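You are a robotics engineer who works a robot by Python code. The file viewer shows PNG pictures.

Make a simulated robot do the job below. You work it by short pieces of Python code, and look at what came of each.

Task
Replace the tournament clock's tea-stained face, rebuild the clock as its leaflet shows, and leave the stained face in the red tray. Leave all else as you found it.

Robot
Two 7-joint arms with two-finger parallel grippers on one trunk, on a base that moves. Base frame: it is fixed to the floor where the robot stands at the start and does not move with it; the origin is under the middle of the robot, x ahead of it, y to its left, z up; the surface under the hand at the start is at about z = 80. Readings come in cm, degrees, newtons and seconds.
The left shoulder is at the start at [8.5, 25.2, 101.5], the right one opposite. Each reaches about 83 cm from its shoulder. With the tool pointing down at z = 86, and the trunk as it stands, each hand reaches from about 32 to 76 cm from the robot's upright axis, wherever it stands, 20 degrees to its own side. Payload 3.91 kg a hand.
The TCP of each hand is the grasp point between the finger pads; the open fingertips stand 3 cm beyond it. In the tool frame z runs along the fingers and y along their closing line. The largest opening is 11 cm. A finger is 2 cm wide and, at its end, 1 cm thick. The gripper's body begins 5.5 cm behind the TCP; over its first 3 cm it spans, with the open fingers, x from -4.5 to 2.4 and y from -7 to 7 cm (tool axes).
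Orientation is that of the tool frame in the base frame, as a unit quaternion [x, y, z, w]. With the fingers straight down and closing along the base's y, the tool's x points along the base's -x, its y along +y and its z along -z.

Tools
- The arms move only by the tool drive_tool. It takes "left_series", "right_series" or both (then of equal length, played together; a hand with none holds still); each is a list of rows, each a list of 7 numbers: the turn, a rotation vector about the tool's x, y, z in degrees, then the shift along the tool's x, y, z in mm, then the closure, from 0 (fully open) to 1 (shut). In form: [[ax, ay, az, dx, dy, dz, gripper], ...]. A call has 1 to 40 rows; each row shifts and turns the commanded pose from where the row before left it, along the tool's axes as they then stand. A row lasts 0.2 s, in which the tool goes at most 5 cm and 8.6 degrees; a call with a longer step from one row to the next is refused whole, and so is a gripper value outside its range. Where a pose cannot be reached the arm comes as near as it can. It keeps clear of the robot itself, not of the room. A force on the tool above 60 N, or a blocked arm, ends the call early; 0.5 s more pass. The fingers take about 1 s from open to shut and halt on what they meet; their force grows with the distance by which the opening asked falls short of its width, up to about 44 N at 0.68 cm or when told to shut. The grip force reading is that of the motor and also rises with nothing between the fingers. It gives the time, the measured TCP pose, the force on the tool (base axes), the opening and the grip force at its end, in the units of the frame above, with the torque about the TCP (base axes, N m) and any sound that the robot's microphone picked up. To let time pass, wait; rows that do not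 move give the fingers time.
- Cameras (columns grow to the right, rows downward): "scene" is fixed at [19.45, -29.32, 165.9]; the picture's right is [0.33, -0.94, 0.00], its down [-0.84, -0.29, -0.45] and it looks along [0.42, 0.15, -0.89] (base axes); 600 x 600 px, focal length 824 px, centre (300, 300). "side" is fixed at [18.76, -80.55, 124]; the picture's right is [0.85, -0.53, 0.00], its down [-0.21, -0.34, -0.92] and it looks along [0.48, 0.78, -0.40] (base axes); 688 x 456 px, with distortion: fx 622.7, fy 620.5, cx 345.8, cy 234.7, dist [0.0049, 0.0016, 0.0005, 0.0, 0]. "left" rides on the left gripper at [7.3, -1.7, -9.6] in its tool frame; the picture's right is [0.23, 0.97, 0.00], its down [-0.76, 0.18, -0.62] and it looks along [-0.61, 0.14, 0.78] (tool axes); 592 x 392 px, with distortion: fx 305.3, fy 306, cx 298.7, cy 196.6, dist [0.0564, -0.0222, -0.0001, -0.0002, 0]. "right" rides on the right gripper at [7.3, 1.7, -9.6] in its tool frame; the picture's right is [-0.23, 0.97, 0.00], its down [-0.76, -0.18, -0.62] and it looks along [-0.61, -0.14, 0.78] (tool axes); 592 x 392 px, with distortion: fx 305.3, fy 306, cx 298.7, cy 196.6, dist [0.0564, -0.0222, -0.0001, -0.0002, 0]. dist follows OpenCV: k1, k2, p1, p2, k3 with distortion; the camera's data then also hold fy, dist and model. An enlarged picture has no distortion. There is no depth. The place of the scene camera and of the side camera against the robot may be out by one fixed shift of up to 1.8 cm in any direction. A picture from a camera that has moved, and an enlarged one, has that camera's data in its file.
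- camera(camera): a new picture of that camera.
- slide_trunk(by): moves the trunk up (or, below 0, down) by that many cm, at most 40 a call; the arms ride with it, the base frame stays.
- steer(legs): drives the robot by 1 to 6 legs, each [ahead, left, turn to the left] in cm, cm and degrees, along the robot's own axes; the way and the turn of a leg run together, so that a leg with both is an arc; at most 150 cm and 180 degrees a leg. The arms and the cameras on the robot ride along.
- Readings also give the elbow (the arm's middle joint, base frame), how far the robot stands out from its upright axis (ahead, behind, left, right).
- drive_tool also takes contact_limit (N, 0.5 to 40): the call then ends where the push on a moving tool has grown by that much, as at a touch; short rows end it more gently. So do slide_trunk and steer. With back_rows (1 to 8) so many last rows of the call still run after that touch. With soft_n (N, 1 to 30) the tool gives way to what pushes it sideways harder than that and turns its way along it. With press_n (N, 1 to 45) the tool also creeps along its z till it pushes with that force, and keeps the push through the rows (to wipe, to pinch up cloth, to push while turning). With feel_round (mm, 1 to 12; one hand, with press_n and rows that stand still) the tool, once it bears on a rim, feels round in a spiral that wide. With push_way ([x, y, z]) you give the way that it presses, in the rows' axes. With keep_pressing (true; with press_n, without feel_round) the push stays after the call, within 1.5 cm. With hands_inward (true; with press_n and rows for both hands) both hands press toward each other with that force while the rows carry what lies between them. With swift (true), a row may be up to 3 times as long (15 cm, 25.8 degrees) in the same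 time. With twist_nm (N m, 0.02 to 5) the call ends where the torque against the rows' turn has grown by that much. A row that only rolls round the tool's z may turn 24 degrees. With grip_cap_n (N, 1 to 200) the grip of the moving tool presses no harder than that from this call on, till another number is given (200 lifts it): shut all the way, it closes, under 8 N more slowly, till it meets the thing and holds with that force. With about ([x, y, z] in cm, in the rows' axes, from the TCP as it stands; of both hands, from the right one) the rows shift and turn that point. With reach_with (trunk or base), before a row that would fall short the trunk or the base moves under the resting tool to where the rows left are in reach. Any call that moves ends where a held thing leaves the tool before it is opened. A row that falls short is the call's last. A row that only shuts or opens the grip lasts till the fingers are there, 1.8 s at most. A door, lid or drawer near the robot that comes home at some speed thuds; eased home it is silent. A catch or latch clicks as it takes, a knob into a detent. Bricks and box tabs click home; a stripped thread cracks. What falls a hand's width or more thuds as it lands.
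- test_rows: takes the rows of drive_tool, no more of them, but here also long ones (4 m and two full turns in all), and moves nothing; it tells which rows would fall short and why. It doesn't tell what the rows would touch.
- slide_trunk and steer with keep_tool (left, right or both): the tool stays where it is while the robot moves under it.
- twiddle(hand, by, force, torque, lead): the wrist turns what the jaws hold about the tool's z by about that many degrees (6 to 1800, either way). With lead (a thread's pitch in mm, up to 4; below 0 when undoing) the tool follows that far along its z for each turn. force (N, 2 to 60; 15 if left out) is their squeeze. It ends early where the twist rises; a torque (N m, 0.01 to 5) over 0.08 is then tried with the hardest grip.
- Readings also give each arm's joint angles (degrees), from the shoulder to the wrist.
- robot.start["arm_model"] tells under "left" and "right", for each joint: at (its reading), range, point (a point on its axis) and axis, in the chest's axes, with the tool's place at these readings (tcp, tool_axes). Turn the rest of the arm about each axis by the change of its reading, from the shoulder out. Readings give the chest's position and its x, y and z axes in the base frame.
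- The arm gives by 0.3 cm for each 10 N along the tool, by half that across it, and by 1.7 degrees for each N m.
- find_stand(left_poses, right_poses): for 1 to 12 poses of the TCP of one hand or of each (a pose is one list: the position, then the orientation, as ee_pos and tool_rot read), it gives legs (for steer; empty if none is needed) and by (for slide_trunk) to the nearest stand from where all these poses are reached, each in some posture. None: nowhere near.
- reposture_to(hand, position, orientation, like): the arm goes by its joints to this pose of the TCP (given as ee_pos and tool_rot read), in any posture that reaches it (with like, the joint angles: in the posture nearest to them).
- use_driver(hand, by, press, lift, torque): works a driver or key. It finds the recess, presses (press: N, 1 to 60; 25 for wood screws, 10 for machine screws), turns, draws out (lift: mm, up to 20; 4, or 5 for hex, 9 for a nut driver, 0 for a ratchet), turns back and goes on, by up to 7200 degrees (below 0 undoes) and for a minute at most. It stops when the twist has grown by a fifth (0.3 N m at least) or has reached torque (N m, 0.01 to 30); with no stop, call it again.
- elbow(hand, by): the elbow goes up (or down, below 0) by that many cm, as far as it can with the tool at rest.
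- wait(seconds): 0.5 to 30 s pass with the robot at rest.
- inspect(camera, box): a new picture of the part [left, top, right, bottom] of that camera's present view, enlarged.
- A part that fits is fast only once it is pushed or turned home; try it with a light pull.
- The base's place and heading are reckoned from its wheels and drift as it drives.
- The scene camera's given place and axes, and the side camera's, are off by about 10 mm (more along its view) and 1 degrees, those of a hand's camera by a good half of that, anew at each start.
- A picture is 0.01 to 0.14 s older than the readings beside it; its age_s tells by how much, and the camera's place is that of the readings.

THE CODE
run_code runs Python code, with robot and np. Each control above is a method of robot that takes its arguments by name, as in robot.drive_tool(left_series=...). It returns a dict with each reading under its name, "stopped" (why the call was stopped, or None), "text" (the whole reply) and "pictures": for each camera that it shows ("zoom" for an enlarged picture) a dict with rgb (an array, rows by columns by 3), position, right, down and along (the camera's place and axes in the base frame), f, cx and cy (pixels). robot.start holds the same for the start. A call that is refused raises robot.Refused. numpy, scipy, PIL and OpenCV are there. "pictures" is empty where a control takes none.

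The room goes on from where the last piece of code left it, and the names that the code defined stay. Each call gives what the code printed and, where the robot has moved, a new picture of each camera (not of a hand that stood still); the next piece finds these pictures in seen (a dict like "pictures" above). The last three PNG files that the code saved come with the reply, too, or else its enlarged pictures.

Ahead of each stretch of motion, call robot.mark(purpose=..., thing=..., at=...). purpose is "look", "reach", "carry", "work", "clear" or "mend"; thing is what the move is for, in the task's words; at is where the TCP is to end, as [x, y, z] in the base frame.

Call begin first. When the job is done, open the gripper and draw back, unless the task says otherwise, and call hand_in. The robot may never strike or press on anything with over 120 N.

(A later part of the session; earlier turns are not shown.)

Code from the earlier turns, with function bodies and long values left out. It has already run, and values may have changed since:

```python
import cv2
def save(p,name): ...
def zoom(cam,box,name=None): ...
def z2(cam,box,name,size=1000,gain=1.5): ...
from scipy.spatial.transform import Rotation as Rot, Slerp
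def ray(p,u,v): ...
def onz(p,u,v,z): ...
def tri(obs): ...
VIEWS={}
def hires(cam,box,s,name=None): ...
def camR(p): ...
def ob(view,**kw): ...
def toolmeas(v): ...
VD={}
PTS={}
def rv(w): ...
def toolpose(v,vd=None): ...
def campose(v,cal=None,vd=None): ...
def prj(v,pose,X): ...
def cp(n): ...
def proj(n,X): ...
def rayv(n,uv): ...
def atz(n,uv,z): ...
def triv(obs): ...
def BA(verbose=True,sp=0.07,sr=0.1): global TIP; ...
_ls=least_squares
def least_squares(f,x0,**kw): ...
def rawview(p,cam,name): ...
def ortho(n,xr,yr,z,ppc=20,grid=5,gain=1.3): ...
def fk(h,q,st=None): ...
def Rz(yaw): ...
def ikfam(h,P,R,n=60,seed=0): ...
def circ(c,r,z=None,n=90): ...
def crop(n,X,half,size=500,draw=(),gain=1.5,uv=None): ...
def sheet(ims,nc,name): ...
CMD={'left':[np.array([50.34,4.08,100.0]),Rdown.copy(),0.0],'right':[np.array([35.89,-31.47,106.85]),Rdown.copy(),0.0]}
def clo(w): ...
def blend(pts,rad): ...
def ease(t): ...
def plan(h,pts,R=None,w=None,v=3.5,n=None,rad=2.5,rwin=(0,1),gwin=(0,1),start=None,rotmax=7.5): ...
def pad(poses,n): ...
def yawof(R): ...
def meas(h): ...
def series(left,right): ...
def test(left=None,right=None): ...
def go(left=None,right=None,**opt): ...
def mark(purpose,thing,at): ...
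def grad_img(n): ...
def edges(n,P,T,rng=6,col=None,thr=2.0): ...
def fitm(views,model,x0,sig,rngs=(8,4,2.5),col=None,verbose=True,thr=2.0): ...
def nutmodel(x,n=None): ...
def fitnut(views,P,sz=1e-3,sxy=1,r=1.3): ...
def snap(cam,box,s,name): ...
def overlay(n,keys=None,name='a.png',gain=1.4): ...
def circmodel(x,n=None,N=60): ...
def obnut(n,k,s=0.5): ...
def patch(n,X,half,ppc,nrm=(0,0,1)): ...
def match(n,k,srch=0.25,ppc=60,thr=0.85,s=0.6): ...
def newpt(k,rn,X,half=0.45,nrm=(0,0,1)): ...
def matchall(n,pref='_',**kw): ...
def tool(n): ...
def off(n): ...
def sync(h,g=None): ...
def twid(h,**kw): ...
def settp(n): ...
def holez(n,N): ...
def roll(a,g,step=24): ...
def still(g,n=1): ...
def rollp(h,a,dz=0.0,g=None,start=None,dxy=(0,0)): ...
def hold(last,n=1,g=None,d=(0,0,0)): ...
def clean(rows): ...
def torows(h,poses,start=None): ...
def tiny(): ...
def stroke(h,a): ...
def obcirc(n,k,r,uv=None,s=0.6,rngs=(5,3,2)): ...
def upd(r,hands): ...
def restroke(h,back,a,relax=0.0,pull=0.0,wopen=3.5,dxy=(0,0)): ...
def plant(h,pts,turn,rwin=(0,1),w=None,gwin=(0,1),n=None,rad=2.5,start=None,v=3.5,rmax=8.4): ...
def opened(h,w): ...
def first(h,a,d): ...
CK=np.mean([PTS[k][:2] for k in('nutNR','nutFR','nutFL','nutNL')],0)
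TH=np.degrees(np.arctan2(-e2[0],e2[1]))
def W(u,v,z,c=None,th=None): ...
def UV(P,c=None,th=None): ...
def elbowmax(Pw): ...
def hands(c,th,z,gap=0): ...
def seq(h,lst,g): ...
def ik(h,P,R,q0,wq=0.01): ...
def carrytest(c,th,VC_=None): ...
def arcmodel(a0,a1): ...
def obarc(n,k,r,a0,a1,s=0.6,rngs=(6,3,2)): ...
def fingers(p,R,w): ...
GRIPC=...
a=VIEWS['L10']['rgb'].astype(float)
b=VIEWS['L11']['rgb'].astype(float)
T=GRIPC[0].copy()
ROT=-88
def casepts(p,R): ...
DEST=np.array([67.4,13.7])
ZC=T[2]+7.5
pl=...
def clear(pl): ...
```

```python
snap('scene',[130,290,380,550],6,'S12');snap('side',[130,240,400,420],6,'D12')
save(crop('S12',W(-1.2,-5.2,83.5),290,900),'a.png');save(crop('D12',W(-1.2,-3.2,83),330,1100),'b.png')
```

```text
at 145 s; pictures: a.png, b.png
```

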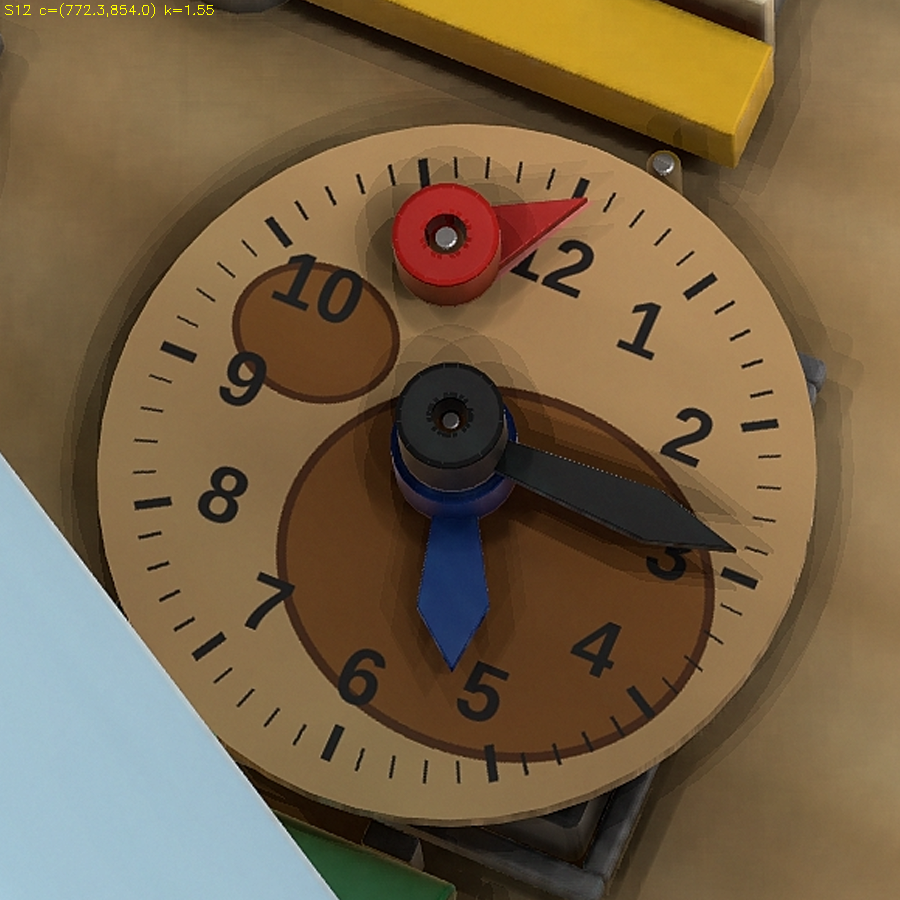

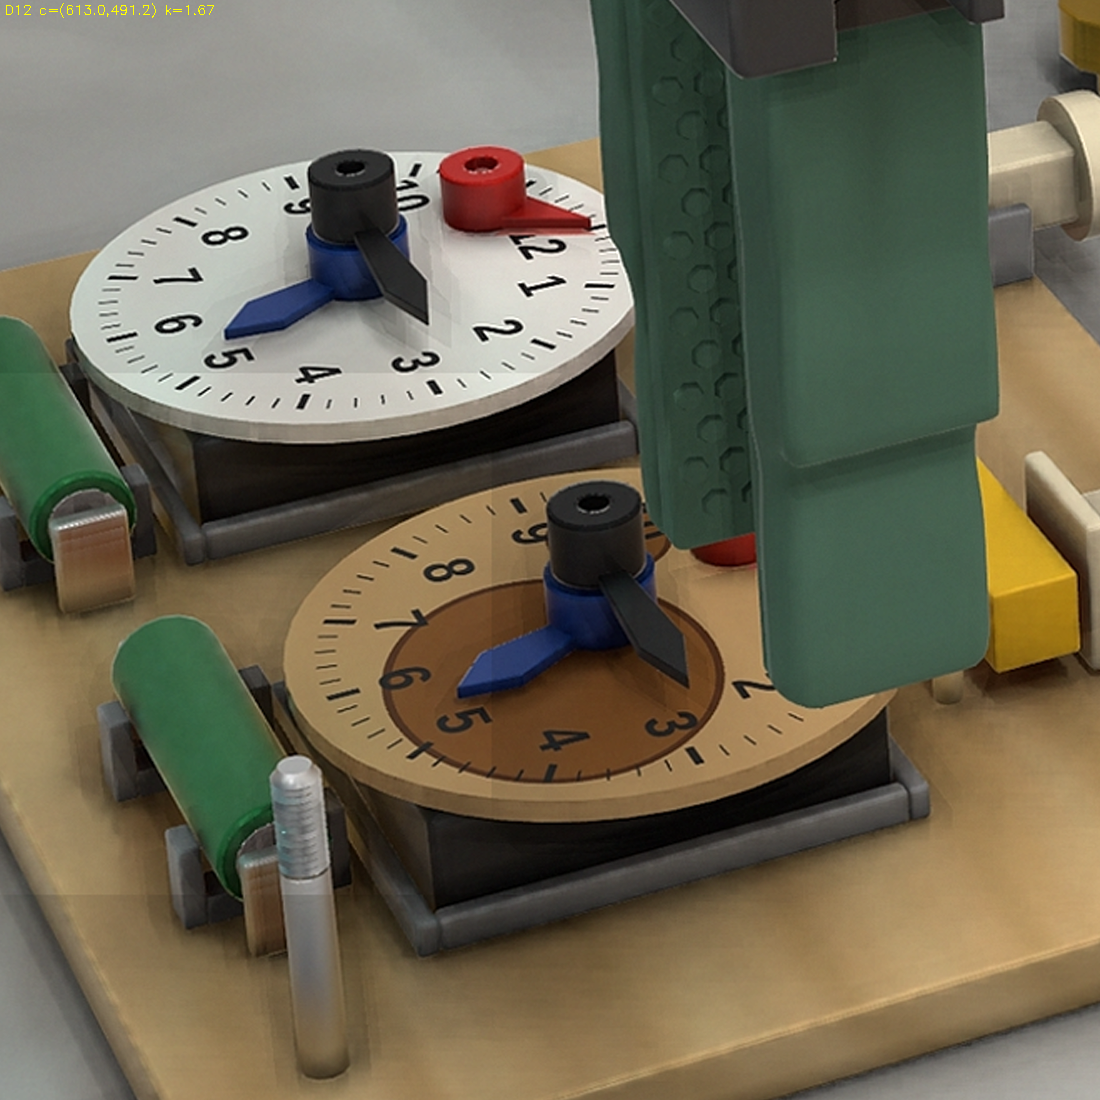

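```python
def uncrop(c,k,size,xy): return np.array(c)+(np.array(xy,float)-size/2)/k
s=lambda xy:uncrop(proj('S12',W(-1.2,-5.2,83.5)),900/580,900,xy);d=lambda xy:uncrop(proj('D12',W(-1.2,-3.2,83)),1100/660,1100,xy)
HB=PTS['hubR'].copy();FG=PTS['flagR'].copy()
for nm,a,b in[('minute',(737,550),(685,678)),('hour',(452,671),(459,692))]:
    X,e=triv([('S12',s(a)),('D12',d(b))]);v=X-HB;print(nm,X,e,'len %.2f dir %.1f'%(np.hypot(*v[:2]),np.degrees(np.arctan2(v[1],v[0]))-TH))
X=atz('S12',s((587,200)),83.15);v=X-FG;print('flag',X,np.hypot(*v[:2]),np.degrees(np.arctan2(v[1],v[0]))-TH)
print(fitm(['S12','D12'],circmodel,[*HB,.6],[.2,.2,.2,.1],rngs=(4,3,2)),fitm(['S12'],circmodel,[*FG,.6],[.2,.2,1e-3,.1],rngs=(4,3,2)))
DZ=82.955
print('dial',fitm(['S12'],arcmodel(-100,110),[*HB[:2],DZ,4.0],[.2,.2,1e-3,.1],rngs=(4,3,2)))
HL=PTS['hubL'];FGL=PTS['flagL']
sheet([crop('D12',HB+[0,0,-.9],90,750,draw=[circ(HB,.6,n=40),circ(HB,.6,83.83,n=40),circ(HB,.7,83.8,n=40),circ(HB,.7,83.0,n=40)]),
       crop('D12',HL+[1.2,0,-.9],130,750,draw=[circ(HL,.6,n=40),circ(HL,.6,83.83,n=40),circ(FGL,.6,n=40),circ(FGL,.6,83.0,n=40)])],2,'a.png')
```

```text
minute [ 40.244 -19.504  84.074] [0.018, 0.018] len 3.45 dir -89.9
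hour [ 38.212 -16.913  83.131] [0.01, 0.01] len 2.38 dir -155.8
flag [ 43.777 -16.435  83.15 ] 1.7204831507538187 -45.359462501836084
 fit ['S12', 'D12'] [ 40.462 -16.114  84.72    0.605] n 116 med 0.25
 fit ['S12'] [ 42.676 -15.18   83.796   0.596] n 60 med 0.08
[ 40.462 -16.114  84.72    0.605] [ 42.676 -15.18   83.796   0.596]
 fit ['S12'] [ 40.449 -16.113  82.955   4.003] n 50 med 0.15
dial [ 40.449 -16.113  82.955   4.003]
at 145 s; pictures: a.png
```

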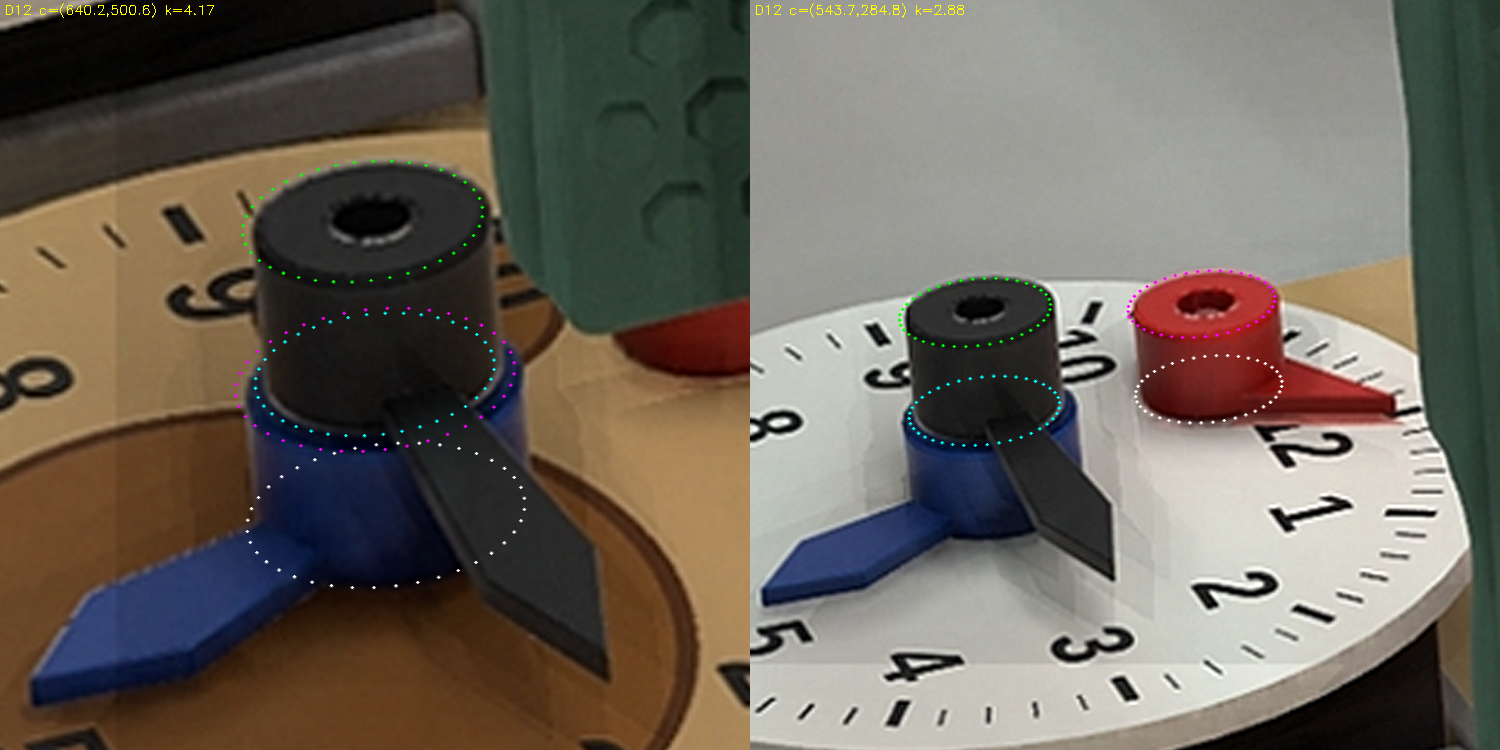

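```python
HB=np.array([40.455,-16.11,84.72]);FG=np.array([42.67,-15.18,83.80])
pl=plan('left',[[*DEST,T[2]-0.87]],n=6)
pr=plan('right',[[*HB[:2],92],[*HB[:2],88.7]],w=2.1,n=11,rad=2.8)
r=test(pl,pr+plan('right',[[*HB[:2],86.0]],n=2,start=pr[-1])+plan('right',[[*FG[:2],86.0]],R=Rz(7),n=3,start=(np.r_[HB[:2],86.],pr[-1][1],pr[-1][2])))
if 'every row' in r['text']:
    mark('reach','minute hand of the stained face',[*HB[:2],88.7]);r=go(pl,pr+hold(pr[-1],2))
```

```text
every row is in reach
t 148.0 stopped: None
  | left joints allow a turn about the tool's z of: [130.0, -210.0]
  | right joints allow a turn about the tool's z of: [270.0, -70.0]
  left pos [67.52 13.6  86.22] d [ 0.12 -0.1   0.06] yaw 102.7 drot [-0.05 -0.25 -0.21] F [0.6, 0.2, -3.1] T [0.03, -0.15, -0.02] w 8.4 gf 43.2 elbow [41.62, 30.36, 103.27] q [127.7, 13.8, -88.5, 51.8, -89.2, 93.2, -39.3]
  right pos [ 40.59 -16.13  88.66] d [ 0.14 -0.02 -0.04] yaw -3.1 drot [0.01 0.23 0.04] F [-0.1, 0.2, -0.7] T [-0.03, 0.02, -0.01] w 2.15 gf 0.0 elbow [31.16, -44.05, 117.05] q [-18.6, 140.9, 60.5, 127.3, -69.4, 70.4, -99.6]
  out [73.5, 31.8, 37.1, 51.7] chest [6.78, 0.02, 102.89] base [0.06, -0.07, 0.1]
  mean left [0.0, 0.26, -3.19]
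  mean right [0.08, 0.01, -0.26]
at 148 s; pictures: scene, right, left, side
```

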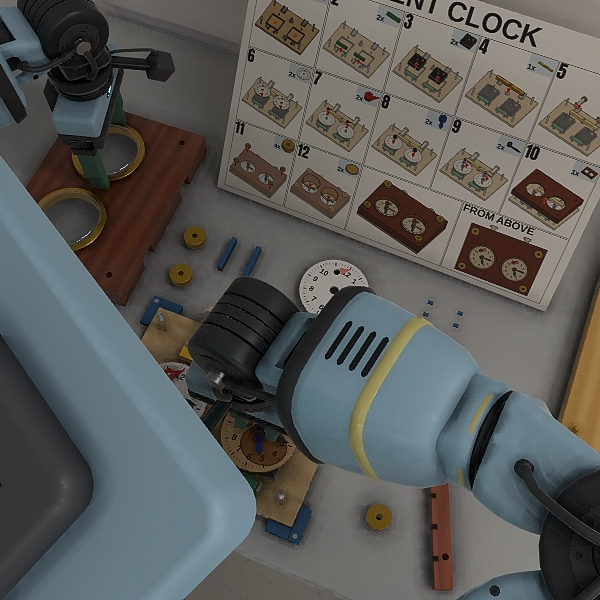

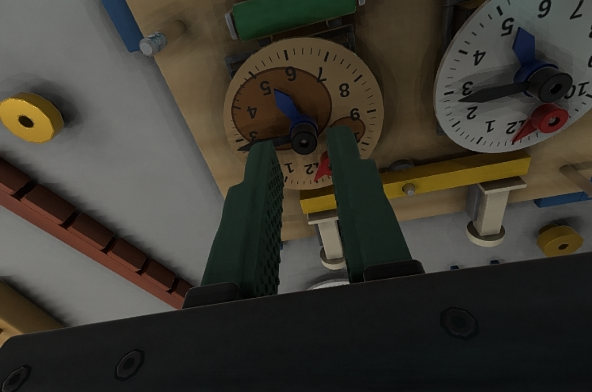

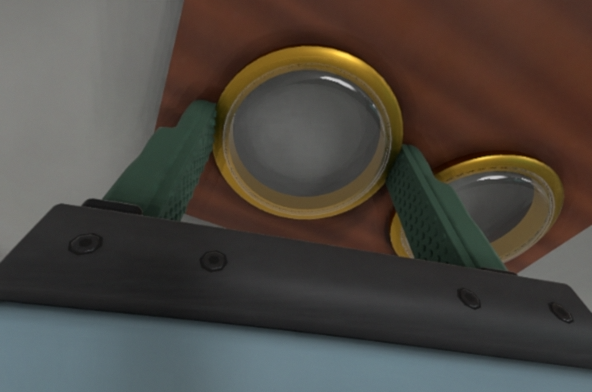

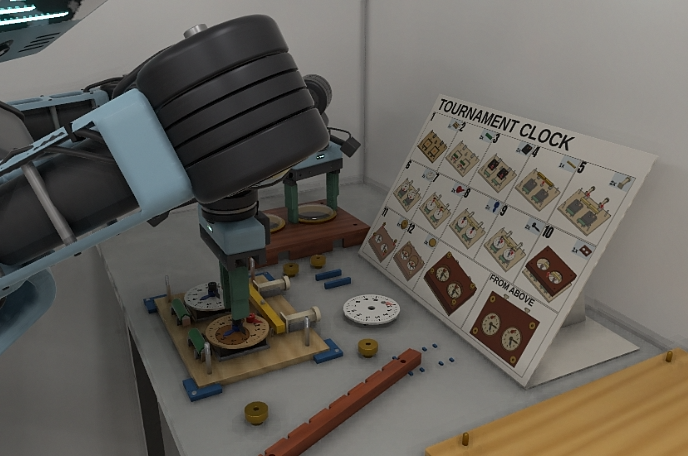

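```python
snap('right',[110,20,592,250],4,'R13');settp('R13')
def carc(c,r,a0=0,a1=354,N=40):
    a=np.radians(np.linspace(a0,a1,N))
    return np.stack([c[0]+r*np.cos(a),c[1]+r*np.sin(a),np.full(N,c[2])],1),np.stack([-np.sin(a),np.cos(a),0*a],1)
def cat(L): return np.vstack([l[0] for l in L]),np.vstack([l[1] for l in L])
STUDZ=85.13
def ckmodel(x,n=None):
    w=lambda u,v,z:W(u,v,z,x[:2],x[2])
    L=[carc(w(-1.2,-5.2,84.72),.6),carc(w(-1.2,-5.2,82.955),4,-100,110),carc(w(6.4,-9.9,x[3]),.2,N=16),carc(w(-6.4,-9.9,x[3]),.2,N=16)]
    if n[0]=='D': L=L[:1]+[carc(w(-6.4,-9.9,x[3]),.2,N=16),carc(w(-6.4,9.9,x[3]),.2,N=16),carc(w(-1.2,5.2,84.72),.6),carc(w(-1.2,5.2,82.955),4,40,150)]
    else: L+=[carc(w(6.4,9.9,x[3]),.2,N=16),carc(w(-1.2,5.2,82.955),4,-100,20)]
    return cat(L)
x=fitm(['S12','D12'],ckmodel,[CK[0]+.02,CK[1]-.05,TH,STUDZ],[.2,.2,1,.2],rngs=(4,3,2))
CK0,TH0=CK.copy(),TH;CK,TH,STUDZ=x[:2].copy(),x[2],x[3]
HB=W(-1.2,-5.2,84.72);print(HB,UV([42.676,-15.18,83.8]))
def locate(n,PT,rngs=(10,5,2.5),sp=.15,sr=.08,show=None):
    VD[n]=np.zeros(6);P,Tn=PT;v=VIEWS[n]
    for rng in rngs:
        e,nn,ok=edges(n,P,Tn,rng)
        f=lambda d:((prj(v,campose(v,None,d),P)-e)*nn).sum(1)[ok]
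        d=VD[n];w=np.ones(ok.sum())
        for it in range(5):
            d=_ls(lambda d:np.r_[f(d)*w*.4,d/np.array([sp]*3+[sr]*3)],d,method='lm').x;r=f(d);sc=max(.4,1.5*np.median(np.abs(r)));w=1/np.sqrt(1+(r/sc)**2)
        VD[n]=d
    p,R=tool(n);print(' locate',n,'n',ok.sum(),'med %.2f'%np.median(np.abs(r)),'vd',d,'tool',p,'off',off(n),'rot',np.degrees(Rot.from_matrix(R@v['cmd'][1].T).as_rotvec()))
    return p,R
def draw(n,Ps,name,gain=1.5):
    im=np.clip(VIEWS[n]['rgb']*float(gain),0,255).astype(np.uint8);cols=[(0,255,0),(0,255,255),(255,0,255),(255,255,255)]
    for i,P in enumerate(Ps):
        for u,v in np.atleast_2d(proj(n,P))-.5:
            if abs(u)<5000 and abs(v)<5000: cv2.circle(im,(int(round(u*8)),int(round(v*8))),10,cols[i%4],-1,cv2.LINE_AA,3)
    save(im,name)
def leftref(): return [carc(W(-1.2,5.2,84.72),.6),carc(W(-1.2,5.2,82.955),4,-100,40),carc(W(-6.4,-9.9,STUDZ),.2,N=16)]
M=cat([carc(HB,.6),carc(np.r_[HB[:2],82.955],4,60,300,60)]+leftref())
p,R=locate('R13',M);draw('R13',[M[0],fingers(p,R,2.15)],'a.png')
```

```text
R13 cam-cmd [-0.09  -0.016  0.032] [ 0.124  0.185 -0.004] ee-cmd [ 0.135 -0.02  -0.04 ]
 fit ['S12', 'D12'] [ 41.937 -10.986  -3.17   85.139] n 315 med 0.26
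[ 40.451 -16.112  84.72 ] [ 0.97  -4.147 83.8  ]
 locate R13 n 191 med 0.42 vd [-0.043 -0.056 -0.016  0.016 -0.009 -0.041] tool [ 40.48  -16.176  88.664] off [ 0.025 -0.066 -0.036] rot [ 0.081  0.198 -0.025]
at 148 s; pictures: a.png
```

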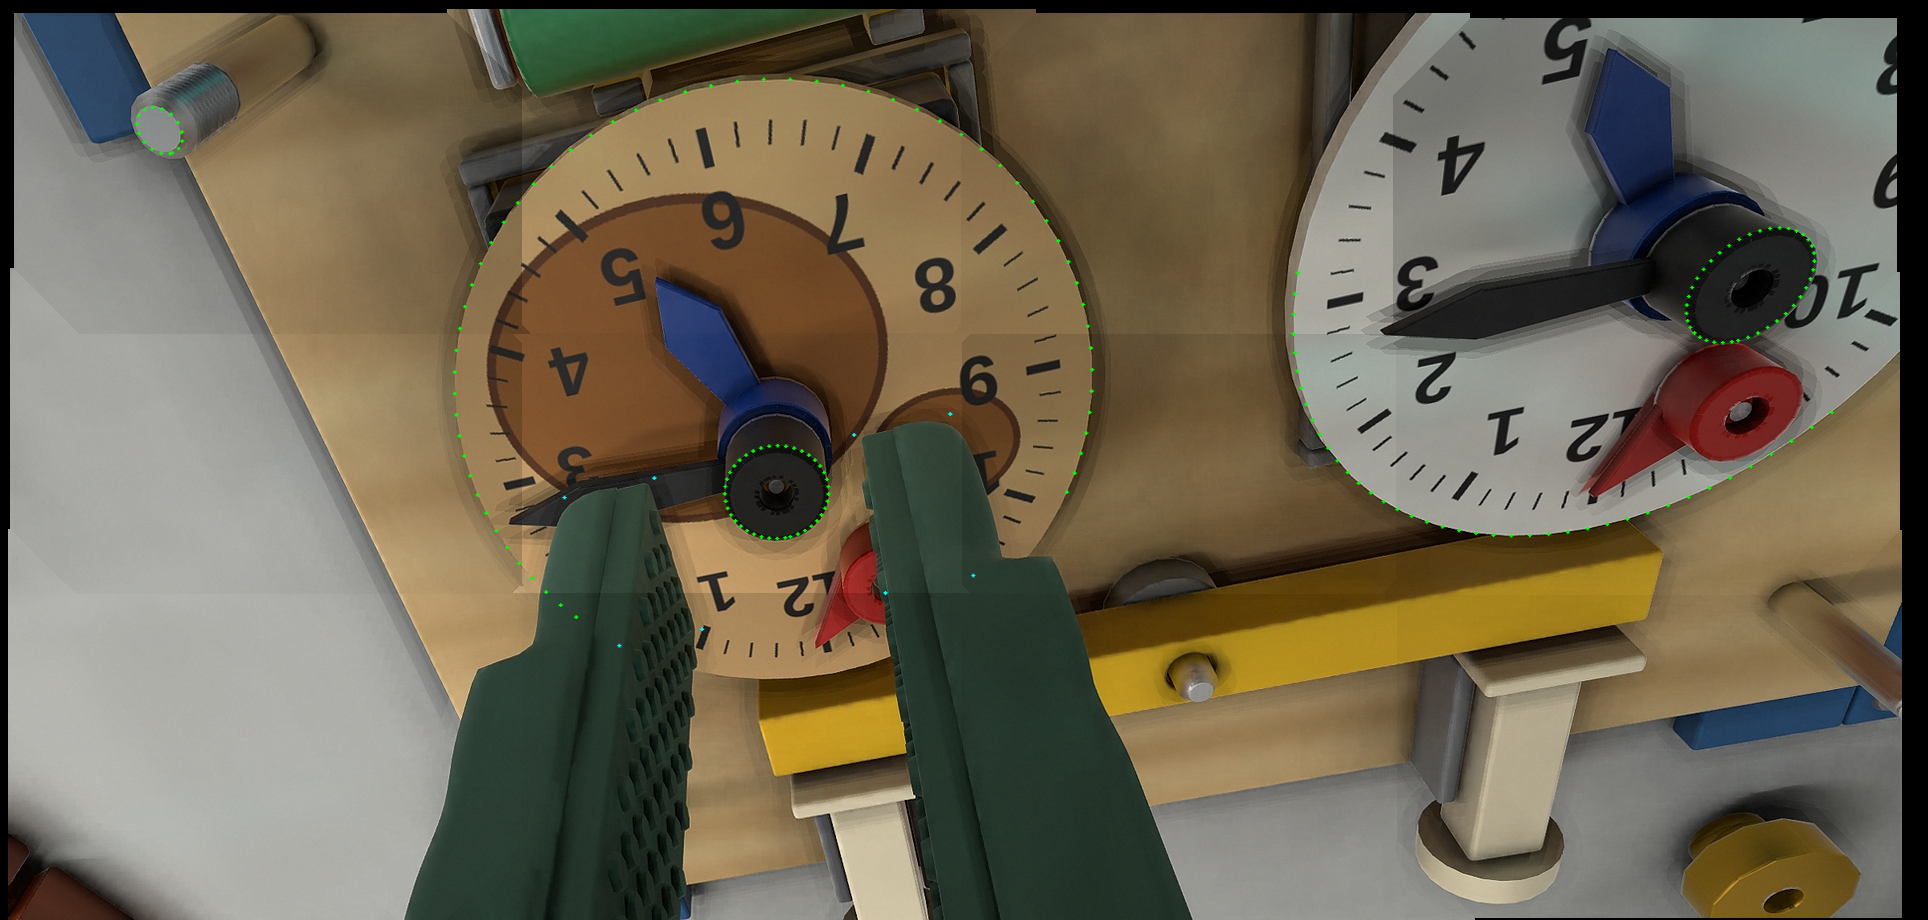

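```python
G={}
Tm=np.r_[HB[:2],87.19]-off('R13')
mark('reach','minute hand of the stained face',Tm)
pr=plan('right',[Tm+[0,0,.6],Tm],w=1.9,n=4,rad=.3);pr+=hold(pr[-1],1,g=1.0)+hold(pr[-1],2,g=1.0)
pl=plan('left',[CMD['left'][0]+[0,0,-.16]],n=2)
r=go(pl,pr,grip_cap_n=None) if False else None
r=go(pl,pr[:4]);r=go(None,pr[4:],grip_cap_n=22)
G['min']=(CMD['right'][0].copy(),CMD['right'][1].copy())
snap('right',[110,20,592,250],4,'R14');settp('R14');p,R=locate('R14',cat([carc(np.r_[HB[:2],82.955],4,100,240,60)]+leftref()))
print(fitm(['R14'],circmodel,[*HB,.6],[.2,.2,1e-3,1e-3],rngs=(5,3,2)))
mark('work','minute hand: pull off',Tm+[0,0,1.3])
pr=plan('right',[Tm+[0,0,.5]],n=5)
r=go(None,pr+hold(pr[-1],3),contact_limit=14)
snap('side',[170,290,300,380],6,'D15');snap('right',[220,40,400,200],4,'R15');settp('R15')
sheet([crop('D12',HB-[0,0,1.2],260,600),crop('D15',HB-[0,0,1.2],260,600),crop('R14',HB-[0,0,.5],300,600),crop('R15',HB-[0,0,.5],300,600)],2,'a.png')
```

```text
t 149.0 stopped: None
  | left joints allow a turn about the tool's z of: [130.0, -210.0]
  | right joints allow a turn about the tool's z of: [270.0, -70.0]
  left pos [67.37 13.54 86.19] d [-0.03 -0.16  0.19] yaw 102.7 drot [-0.05 -0.25 -0.21] F [-0.3, -0.5, -4.3] T [0.01, -0.12, 0.01] w 8.4 gf 43.7 elbow [41.45, 30.42, 103.43] q [127.6, 13.9, -88.5, 52.1, -89.3, 93.1, -39.1]
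  right pos [ 40.4  -16.1   87.24] d [-0.03 -0.05  0.01] yaw -3.1 drot [0.01 0.23 0.04] F [0.1, -0.5, 0.3] T [-0.02, 0.01, -0.01] w 1.97 gf 0.0 elbow [31.68, -43.83, 116.61] q [-19.7, 141.4, 59.3, 127.9, -71.4, 68.8, -98.5]
  out [73.4, 31.8, 37.1, 51.5] chest [6.78, 0.02, 102.88] base [0.06, -0.07, 0.1]
t 150.2 stopped: None
  | right joints allow a turn about the tool's z of: [270.0, -70.0]
  right pos [ 40.36 -16.04  87.31] d [-0.07  0.01  0.08] yaw -3.1 drot [0.01 0.23 0.04] F [0.1, 0.4, 0.8] T [0.01, -0.02, -0.02] w 1.09 gf 19.8 elbow [31.68, -43.83, 116.61] q [-19.6, 141.4, 59.3, 128.0, -71.4, 68.8, -98.4]
  out [73.4, 31.8, 37.1, 51.5] chest [6.77, 0.03, 102.89] base [0.06, -0.07, 0.1]
  mean right [-0.01, -0.16, 0.09]
R14 cam-cmd [-0.074 -0.046  0.151] [0.04  0.1   0.067] ee-cmd [-0.066  0.005  0.084]
 locate R14 n 148 med 0.30 vd [-0.022 -0.052  0.034 -0.016 -0.006  0.056] tool [ 40.371 -16.095  87.302] off [-0.055 -0.049  0.076] rot [0.007 0.158 0.108]
 fit ['R14'] [ 40.448 -16.109  84.72    0.6  ] n 51 med 0.66
[ 40.448 -16.109  84.72    0.6  ]
t 152.0 stopped: None
  | right joints allow a turn about the tool's z of: [270.0, -70.0]
  right pos [ 40.43 -16.14  87.75] d [ 0.   -0.09  0.02] yaw -3.1 drot [0.01 0.23 0.04] F [0.4, 0.2, -1.3] T [-0.01, 0.02, 0.0] w 1.09 gf 20.4 elbow [31.76, -44.03, 116.59] q [-19.2, 141.3, 59.6, 127.8, -70.8, 69.2, -98.8]
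  out [73.4, 31.8, 37.1, 51.5] chest [6.77, 0.02, 102.89] base [0.06, -0.07, 0.1]
  mean right [0.15, -0.12, -0.56]
R15 cam-cmd [ 0.063  0.004 -0.007] [ 0.087  0.143 -0.077] ee-cmd [ 0.004 -0.095  0.024]
at 152 s; pictures: scene, right, side, a.png
```

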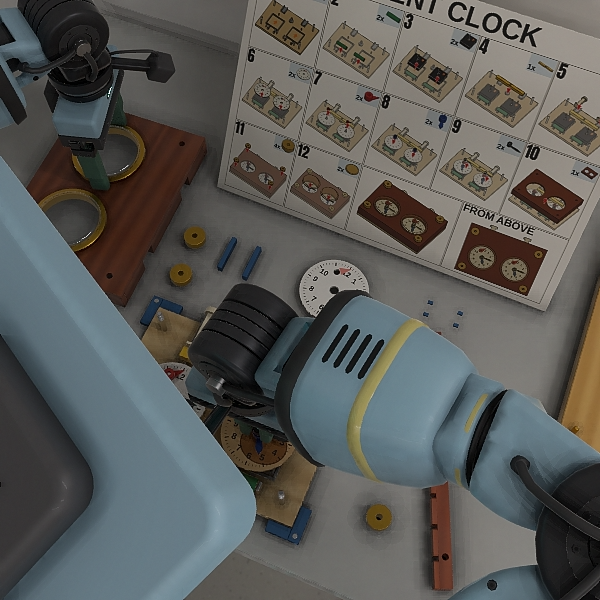

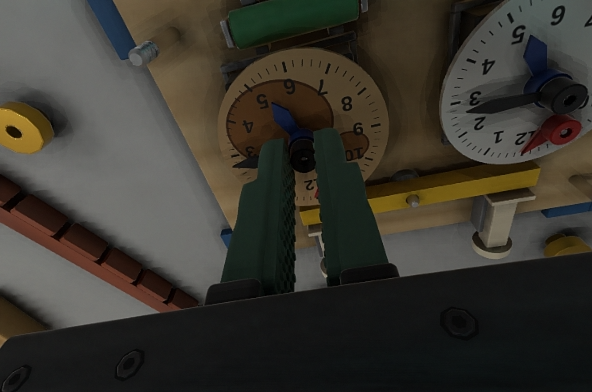

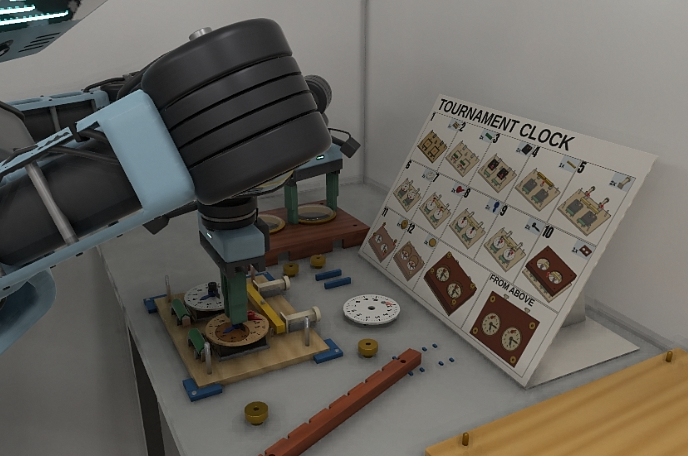

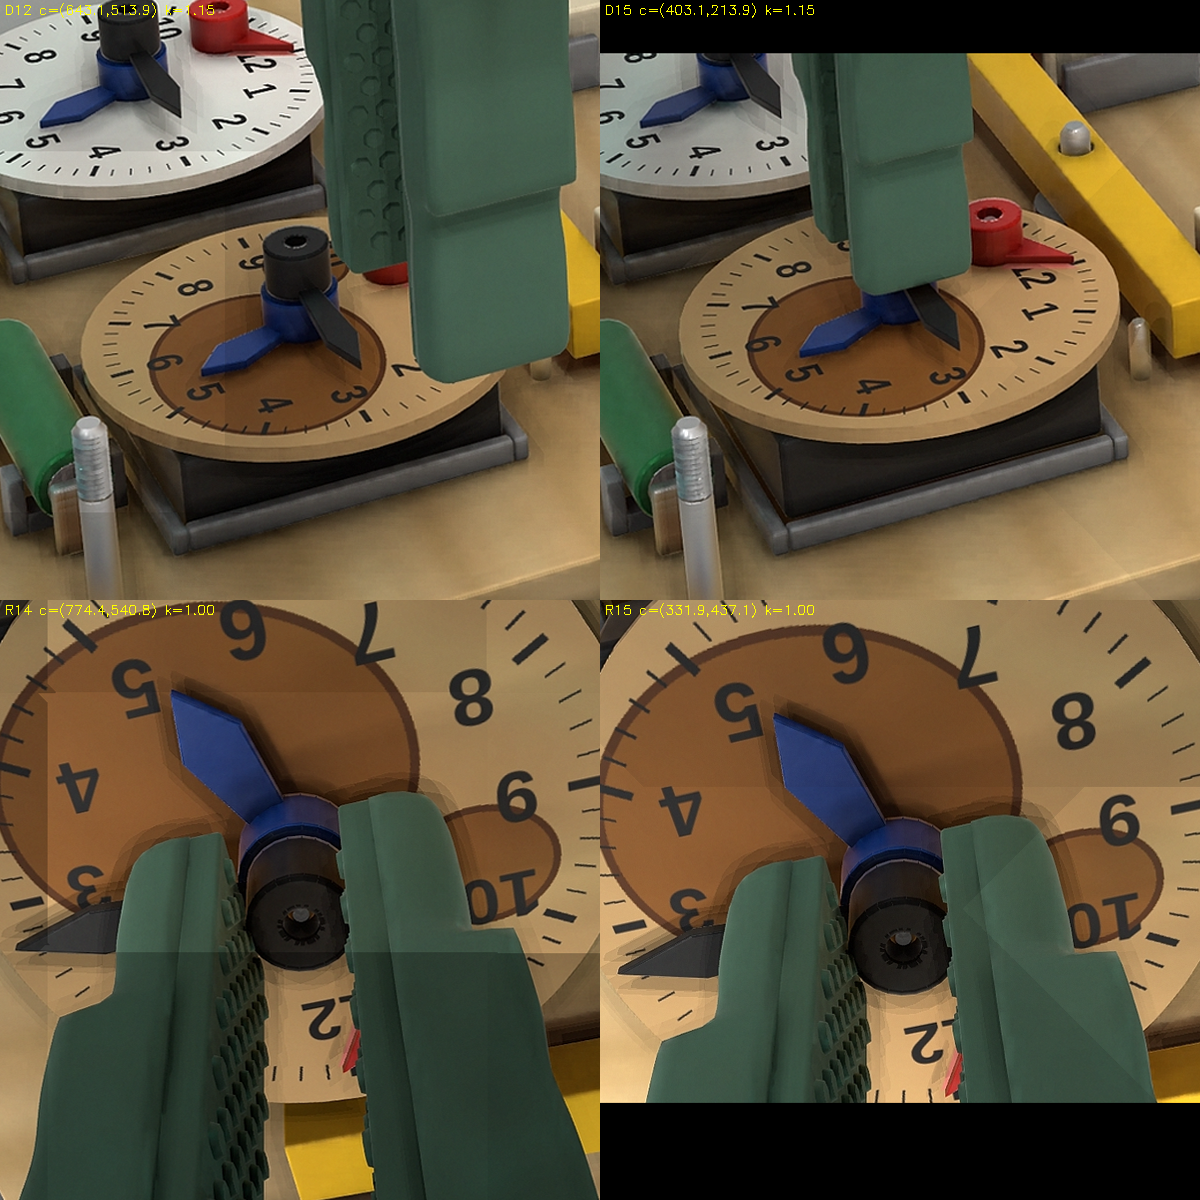

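```python
mark('mend','clock movement back into its frame',Tm)
pr=plan('right',[Tm+[0,0,-.03]],n=5)
r=go(None,pr+hold(pr[-1],3),contact_limit=4)
snap('side',[170,290,300,380],6,'D16');snap('side',[180,90,380,340],4,'D16b');snap('scene',[0,0,200,200],4,'S16')
sheet([crop('D12',HB-[0,0,1.2],260,600),crop('D16',HB-[0,0,1.2],260,600)],2,'a.png')
def box(p,R,x,y,z):
    s=np.linspace(0,1,14)[:,None];o=[]
    import itertools
    for a,b in itertools.combinations(list(itertools.product(x,y,z)),2):
        a,b=np.array(a),np.array(b)
        if (a!=b).sum()==1: o.append(a*(1-s)+b*s)
    return p+np.vstack(o)@R.T
pL,RL=meas('left');pR,RR=meas('right')
bx=lambda p,R:box(p,R,(-4.5,2.4),(-7,7),(-8.5,-5.5))
draw('D16b',[bx(pL,RL),bx(pR,RR)],'b.png',1.3);draw('S16',[bx(pL,RL)],'c.png',1.5)
```

```text
t 153.8 stopped: None
  | right joints allow a turn about the tool's z of: [270.0, -70.0]
  right pos [ 40.39 -15.9   87.19] d [-0.04  0.15 -0.01] yaw -3.1 drot [0.01 0.23 0.04] F [1.0, 0.0, 2.8] T [-0.01, 0.02, 0.01] w 1.09 gf 19.9 elbow [31.64, -43.83, 116.94] q [-19.6, 141.6, 59.2, 127.9, -71.4, 68.6, -98.5]
  out [73.4, 31.9, 37.1, 51.4] chest [6.75, 0.03, 102.89] base [0.06, -0.07, 0.1]
  mean right [-0.12, -0.72, 2.46]
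at 154 s; pictures: scene, right, side, a.png, b.png, c.png
```

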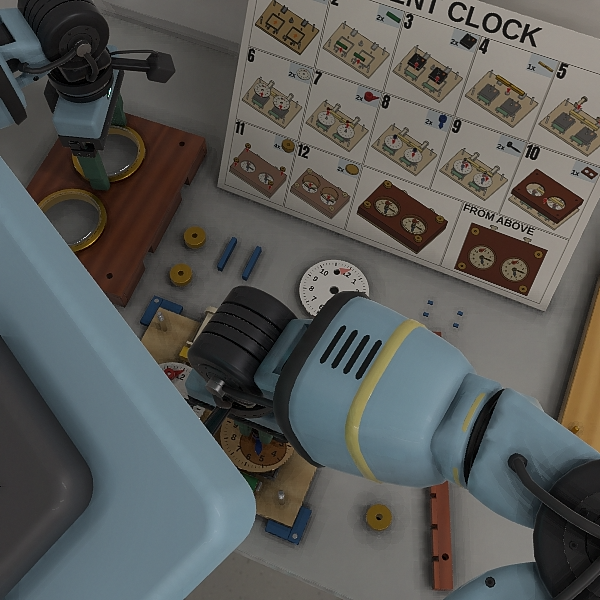

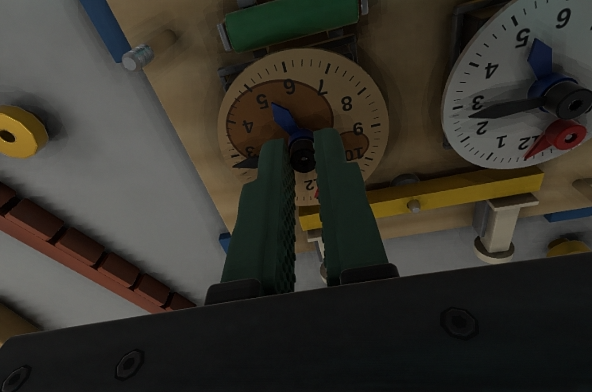

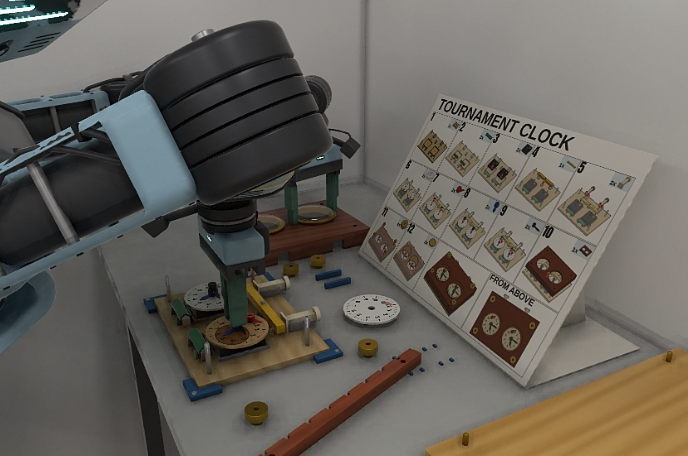

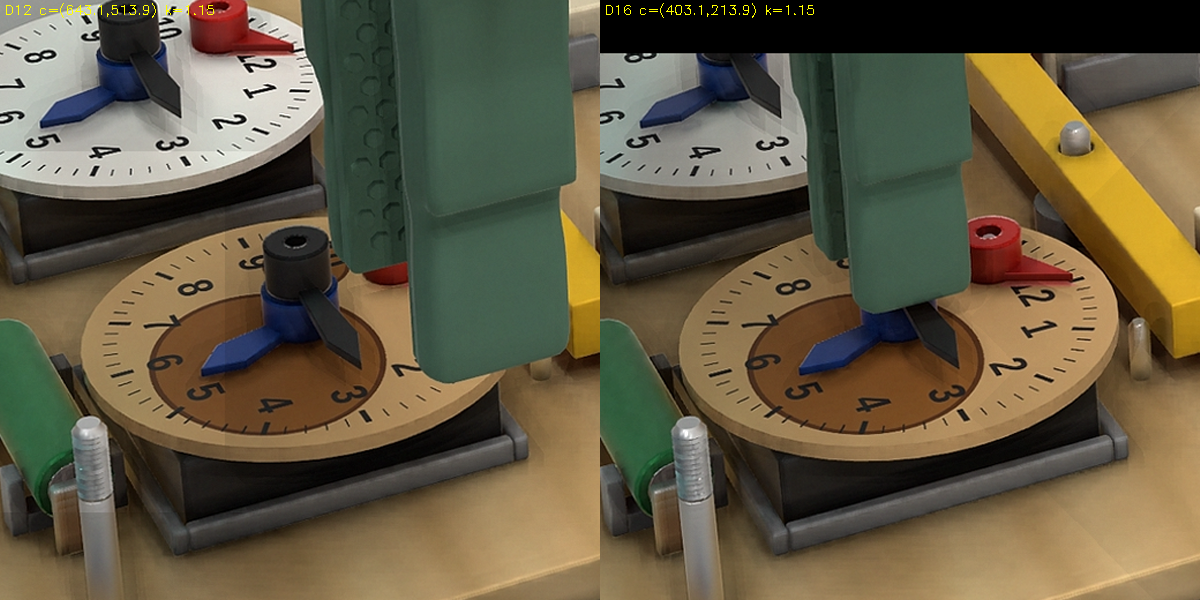

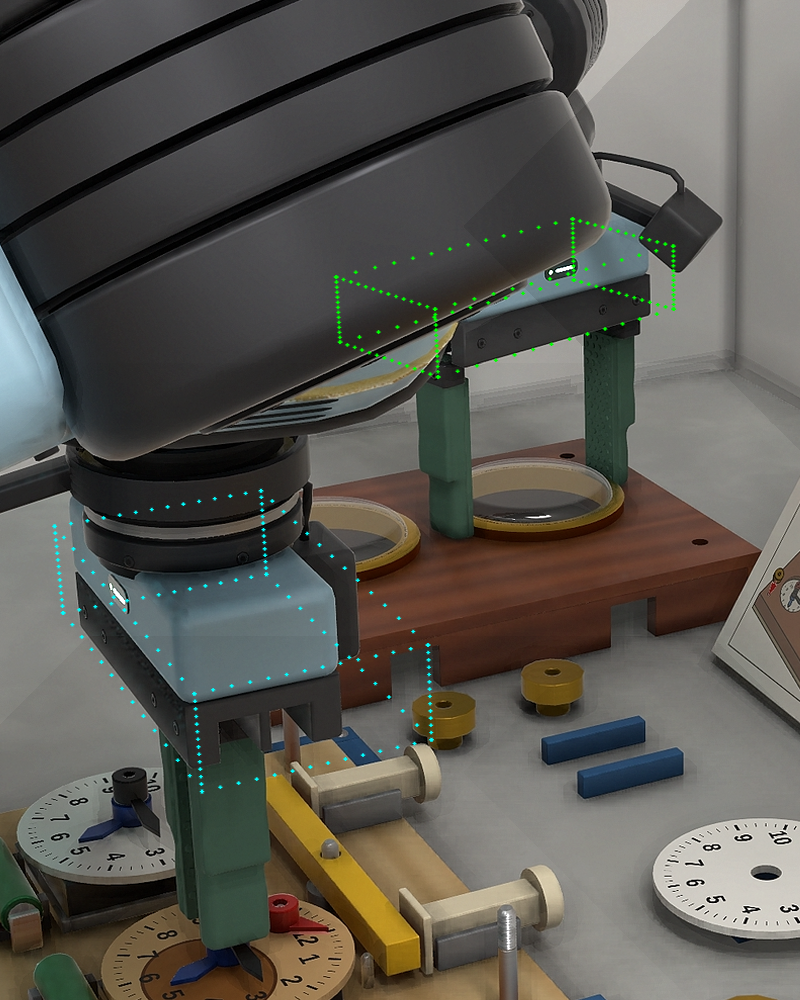

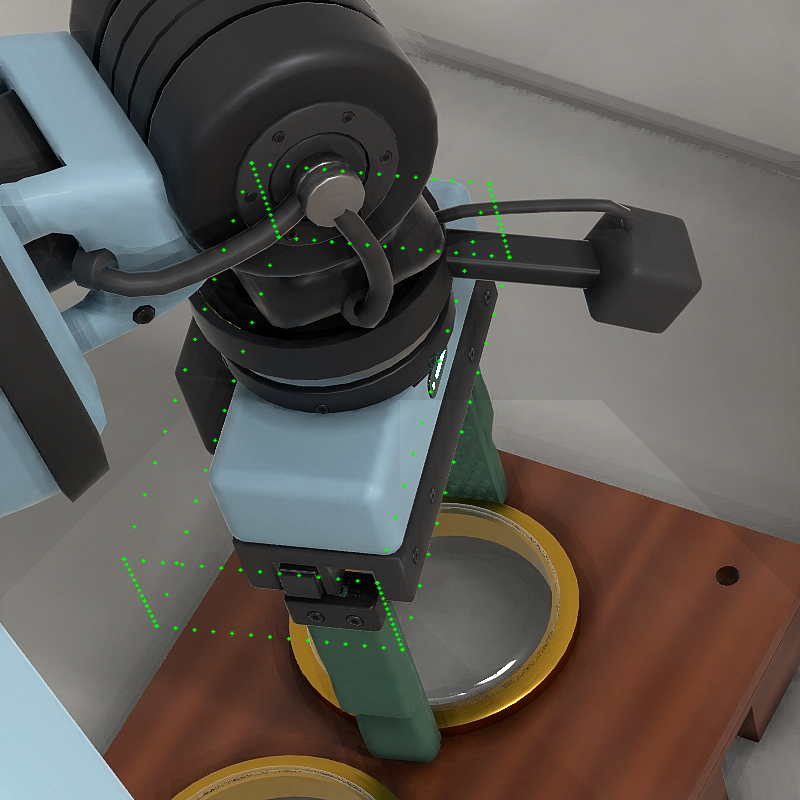

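```python
def tilted(phi,t):
    a,b=np.radians(phi),np.radians(t)
    z=np.array([-np.sin(b)*np.cos(a),-np.sin(b)*np.sin(a),-np.cos(b)]);x=np.array([np.cos(b)*np.cos(a),np.cos(b)*np.sin(a),-np.sin(b)])
    return np.stack([x,np.cross(z,x),z],1)
def holdpose(phi,t,along,h=0.0):
    R=tilted(phi,t);a=np.radians(phi);c=np.array([HB[0]+along*np.cos(a),HB[1]+along*np.sin(a),DZ+h])
    return c-R@np.array([.95,0,2.95]),R
PHI=TH+25.6
def leftpath(PH,RH,w=5.0):
    d=hold(CMD['left'],2,d=(0,0,-.12));o=d+hold(d[-1],1,g=clo(9.5));p0=o[-1][0]
    pre=PH-RH[:,2]*7+[0,0,.5];hov=PH-RH[:,2]*2.0+[0,0,.3]
    return o+plan('left',[p0+[0,0,5.5],[57,0,93],pre,hov],R=RH,w=w,rwin=(.1,.85),gwin=(.12,.6),n=24,rad=[3,6,3],start=o[-1],rotmax=8)
def sweep(pl):
    o=[]
    for p,R,g in pl:
        w=11*(1-g);pts=dict(tip=np.array([p+R@[x,s*(w/2+.5),3] for x in(-1,1) for s in(-1,1)]),cam=np.array([p+R@[8.3,-1.9,-10.8]]),wrist=np.array([p+R@[0,0,-19]]))
        lf=lambda q:(68.6+.055*q[1]+.55*(q[2]-80.1)-q[0])*.876 if q[1]<1 else np.hypot(max((68.6+.55*(q[2]-80.1)-q[0])*.876,0),q[1]-1)
        o.append([pts['tip'][:,2].min(),pts['cam'][0,2]-2.2,lf(pts['cam'][0])-2.2,lf(pts['wrist'][0])-6.5,elbowmax(pts['wrist'][0]-[0,0,19])[1]])
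    return np.array(o)
for t,al in((55,1.3),(55,2.0),(50,1.5)):
    PH,RH=holdpose(PHI,t,al);pl=leftpath(PH,RH);print(t,al,PH,max(np.linalg.norm(r[:3]) for r in torows('left',pl)))
    test(pl+[(PH,RH,pl[-1][2])])
PH,RH=holdpose(PHI,55,1.3);pl=leftpath(PH,RH);print(sweep(pl))
tiny()
```

```text
55 1.3 [ 43.383 -14.902  85.425] 9.154894961971713
left hand would fall short: row 14, 15, 16, 17, 18, 19, 20, 21, 22, 23, 24, 25, 26, 27, 28 (row 14: the arm would meet the robot's body; short by 1.3 cm and 5.0 degrees; another posture of the arm reaches the last pose; with reach_with the robot looks for a place from which the rows are in reach)
55 2.0 [ 44.03  -14.634  85.425] 9.154894961971713
left hand would fall short: row 14, 15, 16, 17, 18, 19, 20, 21, 22, 23, 24, 25, 26, 27, 28 (row 14: the arm would meet the robot's body; short by 1.4 cm and 5.0 degrees; another posture of the arm reaches the last pose; with reach_with the robot looks for a place from which the rows are in reach)
50 1.5 [ 43.362 -14.91   85.579] 9.009289848309555
left hand would fall short: row 15, 16, 17, 18, 19, 20, 21, 22, 23, 24, 25, 26, 27 (row 15: the arm would meet the robot's body; short by 1.1 cm and 4.0 degrees; another posture of the arm reaches the last pose; with reach_with the robot looks for a place from which the rows are in reach)
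[[82.88  94.48   5.476 11.667 30.599]
 [82.88  94.48   5.476 11.667 30.599]
 [82.88  94.48   5.476 11.667 30.599]
 [83.093 94.693  5.554 11.74  30.584]
 [83.707 95.307  5.782 11.954 30.534]
 [84.687 96.287  6.153 12.299 30.437]
 [85.993 97.593  6.663 12.763 30.28 ]
 [87.402 98.96   6.971 12.963 29.611]
 [88.148 99.48   6.406 12.203 27.719]
 [88.19  99.133  5.663 11.17  25.733]
 [88.215 98.582  5.088 10.212 23.527]
 [88.319 97.917  4.806  9.425 21.119]
 [88.509 97.154  4.614  8.85  18.534]
 [88.699 96.239  4.55   8.458 15.647]
 [88.794 95.122  4.604  8.176 12.12 ]
 [88.779 93.841  4.802  7.819 11.408]
 [88.621 92.446  5.156  7.491 10.795]
 [88.34  91.01   5.676  7.236 10.278]
 [88.084 89.685  6.418  7.149 10.934]
 [87.874 88.523  7.352  7.242 13.011]
 [87.637 87.471  8.421  7.499 14.426]
 [86.975 86.71   9.145  8.119 14.816]
 [86.175 85.911  9.72   8.694 15.277]
 [85.416 85.151 10.177  9.151 15.785]
 [84.829 84.564 10.514  9.488 16.132]
 [84.46  84.196 10.726  9.7   16.316]
 [84.333 84.068 10.799  9.773 16.374]]
at 154 s; pictures: scene, side, a.png
```

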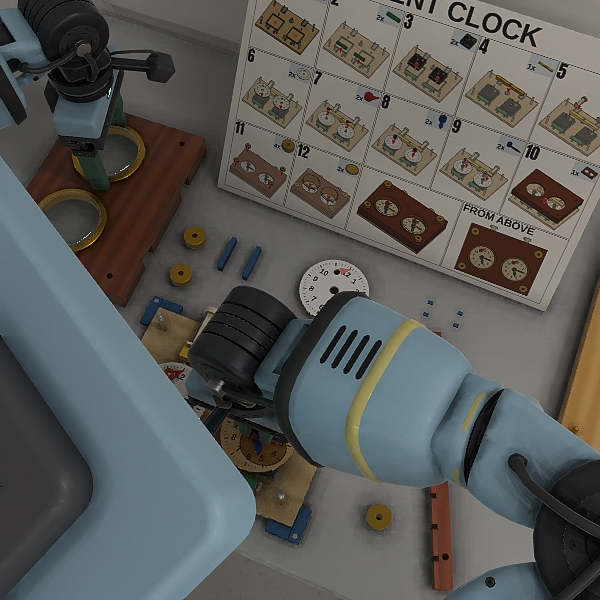

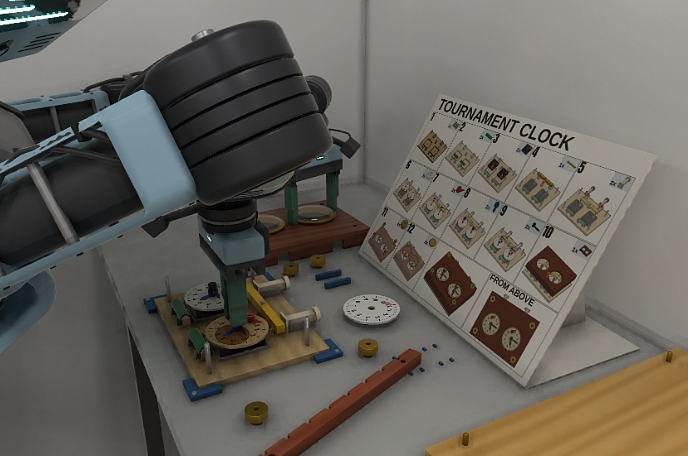

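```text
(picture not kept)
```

```python
def wristpath(h,Ws,R1,n,w=None,rwin=(0,1),gwin=(0,1),rad=3,start=None,Lw=19.):
    p0,R0,g0=start or CMD[h]
    ps=plan(h,Ws,R=R1,w=w,n=n,rad=rad,rwin=rwin,gwin=gwin,start=(p0-R0[:,2]*Lw,R0,g0))
    return [(p+R[:,2]*Lw,R,g) for p,R,g in ps]
def leftpath(PH,RH,w=5.0,n=22):
    d=hold(CMD['left'],2,d=(0,0,-.12));o=d+hold(d[-1],1,g=clo(9.5));p0=o[-1][0]
    up=plan('left',[p0+[0,0,2.5]],n=2,start=o[-1]);up=[(p0+[0,0,.8],o[-1][1],o[-1][2]),(p0+[0,0,2.5],o[-1][1],o[-1][2])]
    Wf=PH-RH[:,2]*19;hov=Wf-RH[:,2]*1.5+[0,0,1.2]
    return o+up+wristpath('left',[[63,7,109.5],hov+[.5,1.5,3.5],hov],RH,n,w=w,rwin=(.0,.9),gwin=(.05,.5),rad=[4,2],start=up[-1])
for phi,t,al in((PHI,55,1.3),(PHI,50,1.6),(33,55,1.3),(42,55,1.3),(42,62,1.6)):
    PH,RH=holdpose(phi,t,al);pl=leftpath(PH,RH);sw=sweep(pl);print(phi,t,al,'maxrot %.1f'%max(np.linalg.norm(r[:3]) for r in torows('left',pl)),'min elbow y',sw[:,4].min(),'n',len(pl))
    test(pl+[(PH,RH,pl[-1][2])])
tiny()
```

```text
22.429797868671095 55 1.3 maxrot 8.3 min elbow y 16.563062004810448 n 27
every row is in reach
22.429797868671095 50 1.6 maxrot 8.2 min elbow y 16.93558946133456 n 27
every row is in reach
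33 55 1.3 maxrot 9.0 min elbow y 21.51811676105455 n 27
every row is in reach
42 55 1.3 maxrot 9.6 min elbow y 25.109238801949907 n 27
every row is in reach
42 62 1.6 maxrot 9.7 min elbow y 25.54561097771022 n 27
every row is in reach
at 154 s; pictures: scene, side, a.png
```

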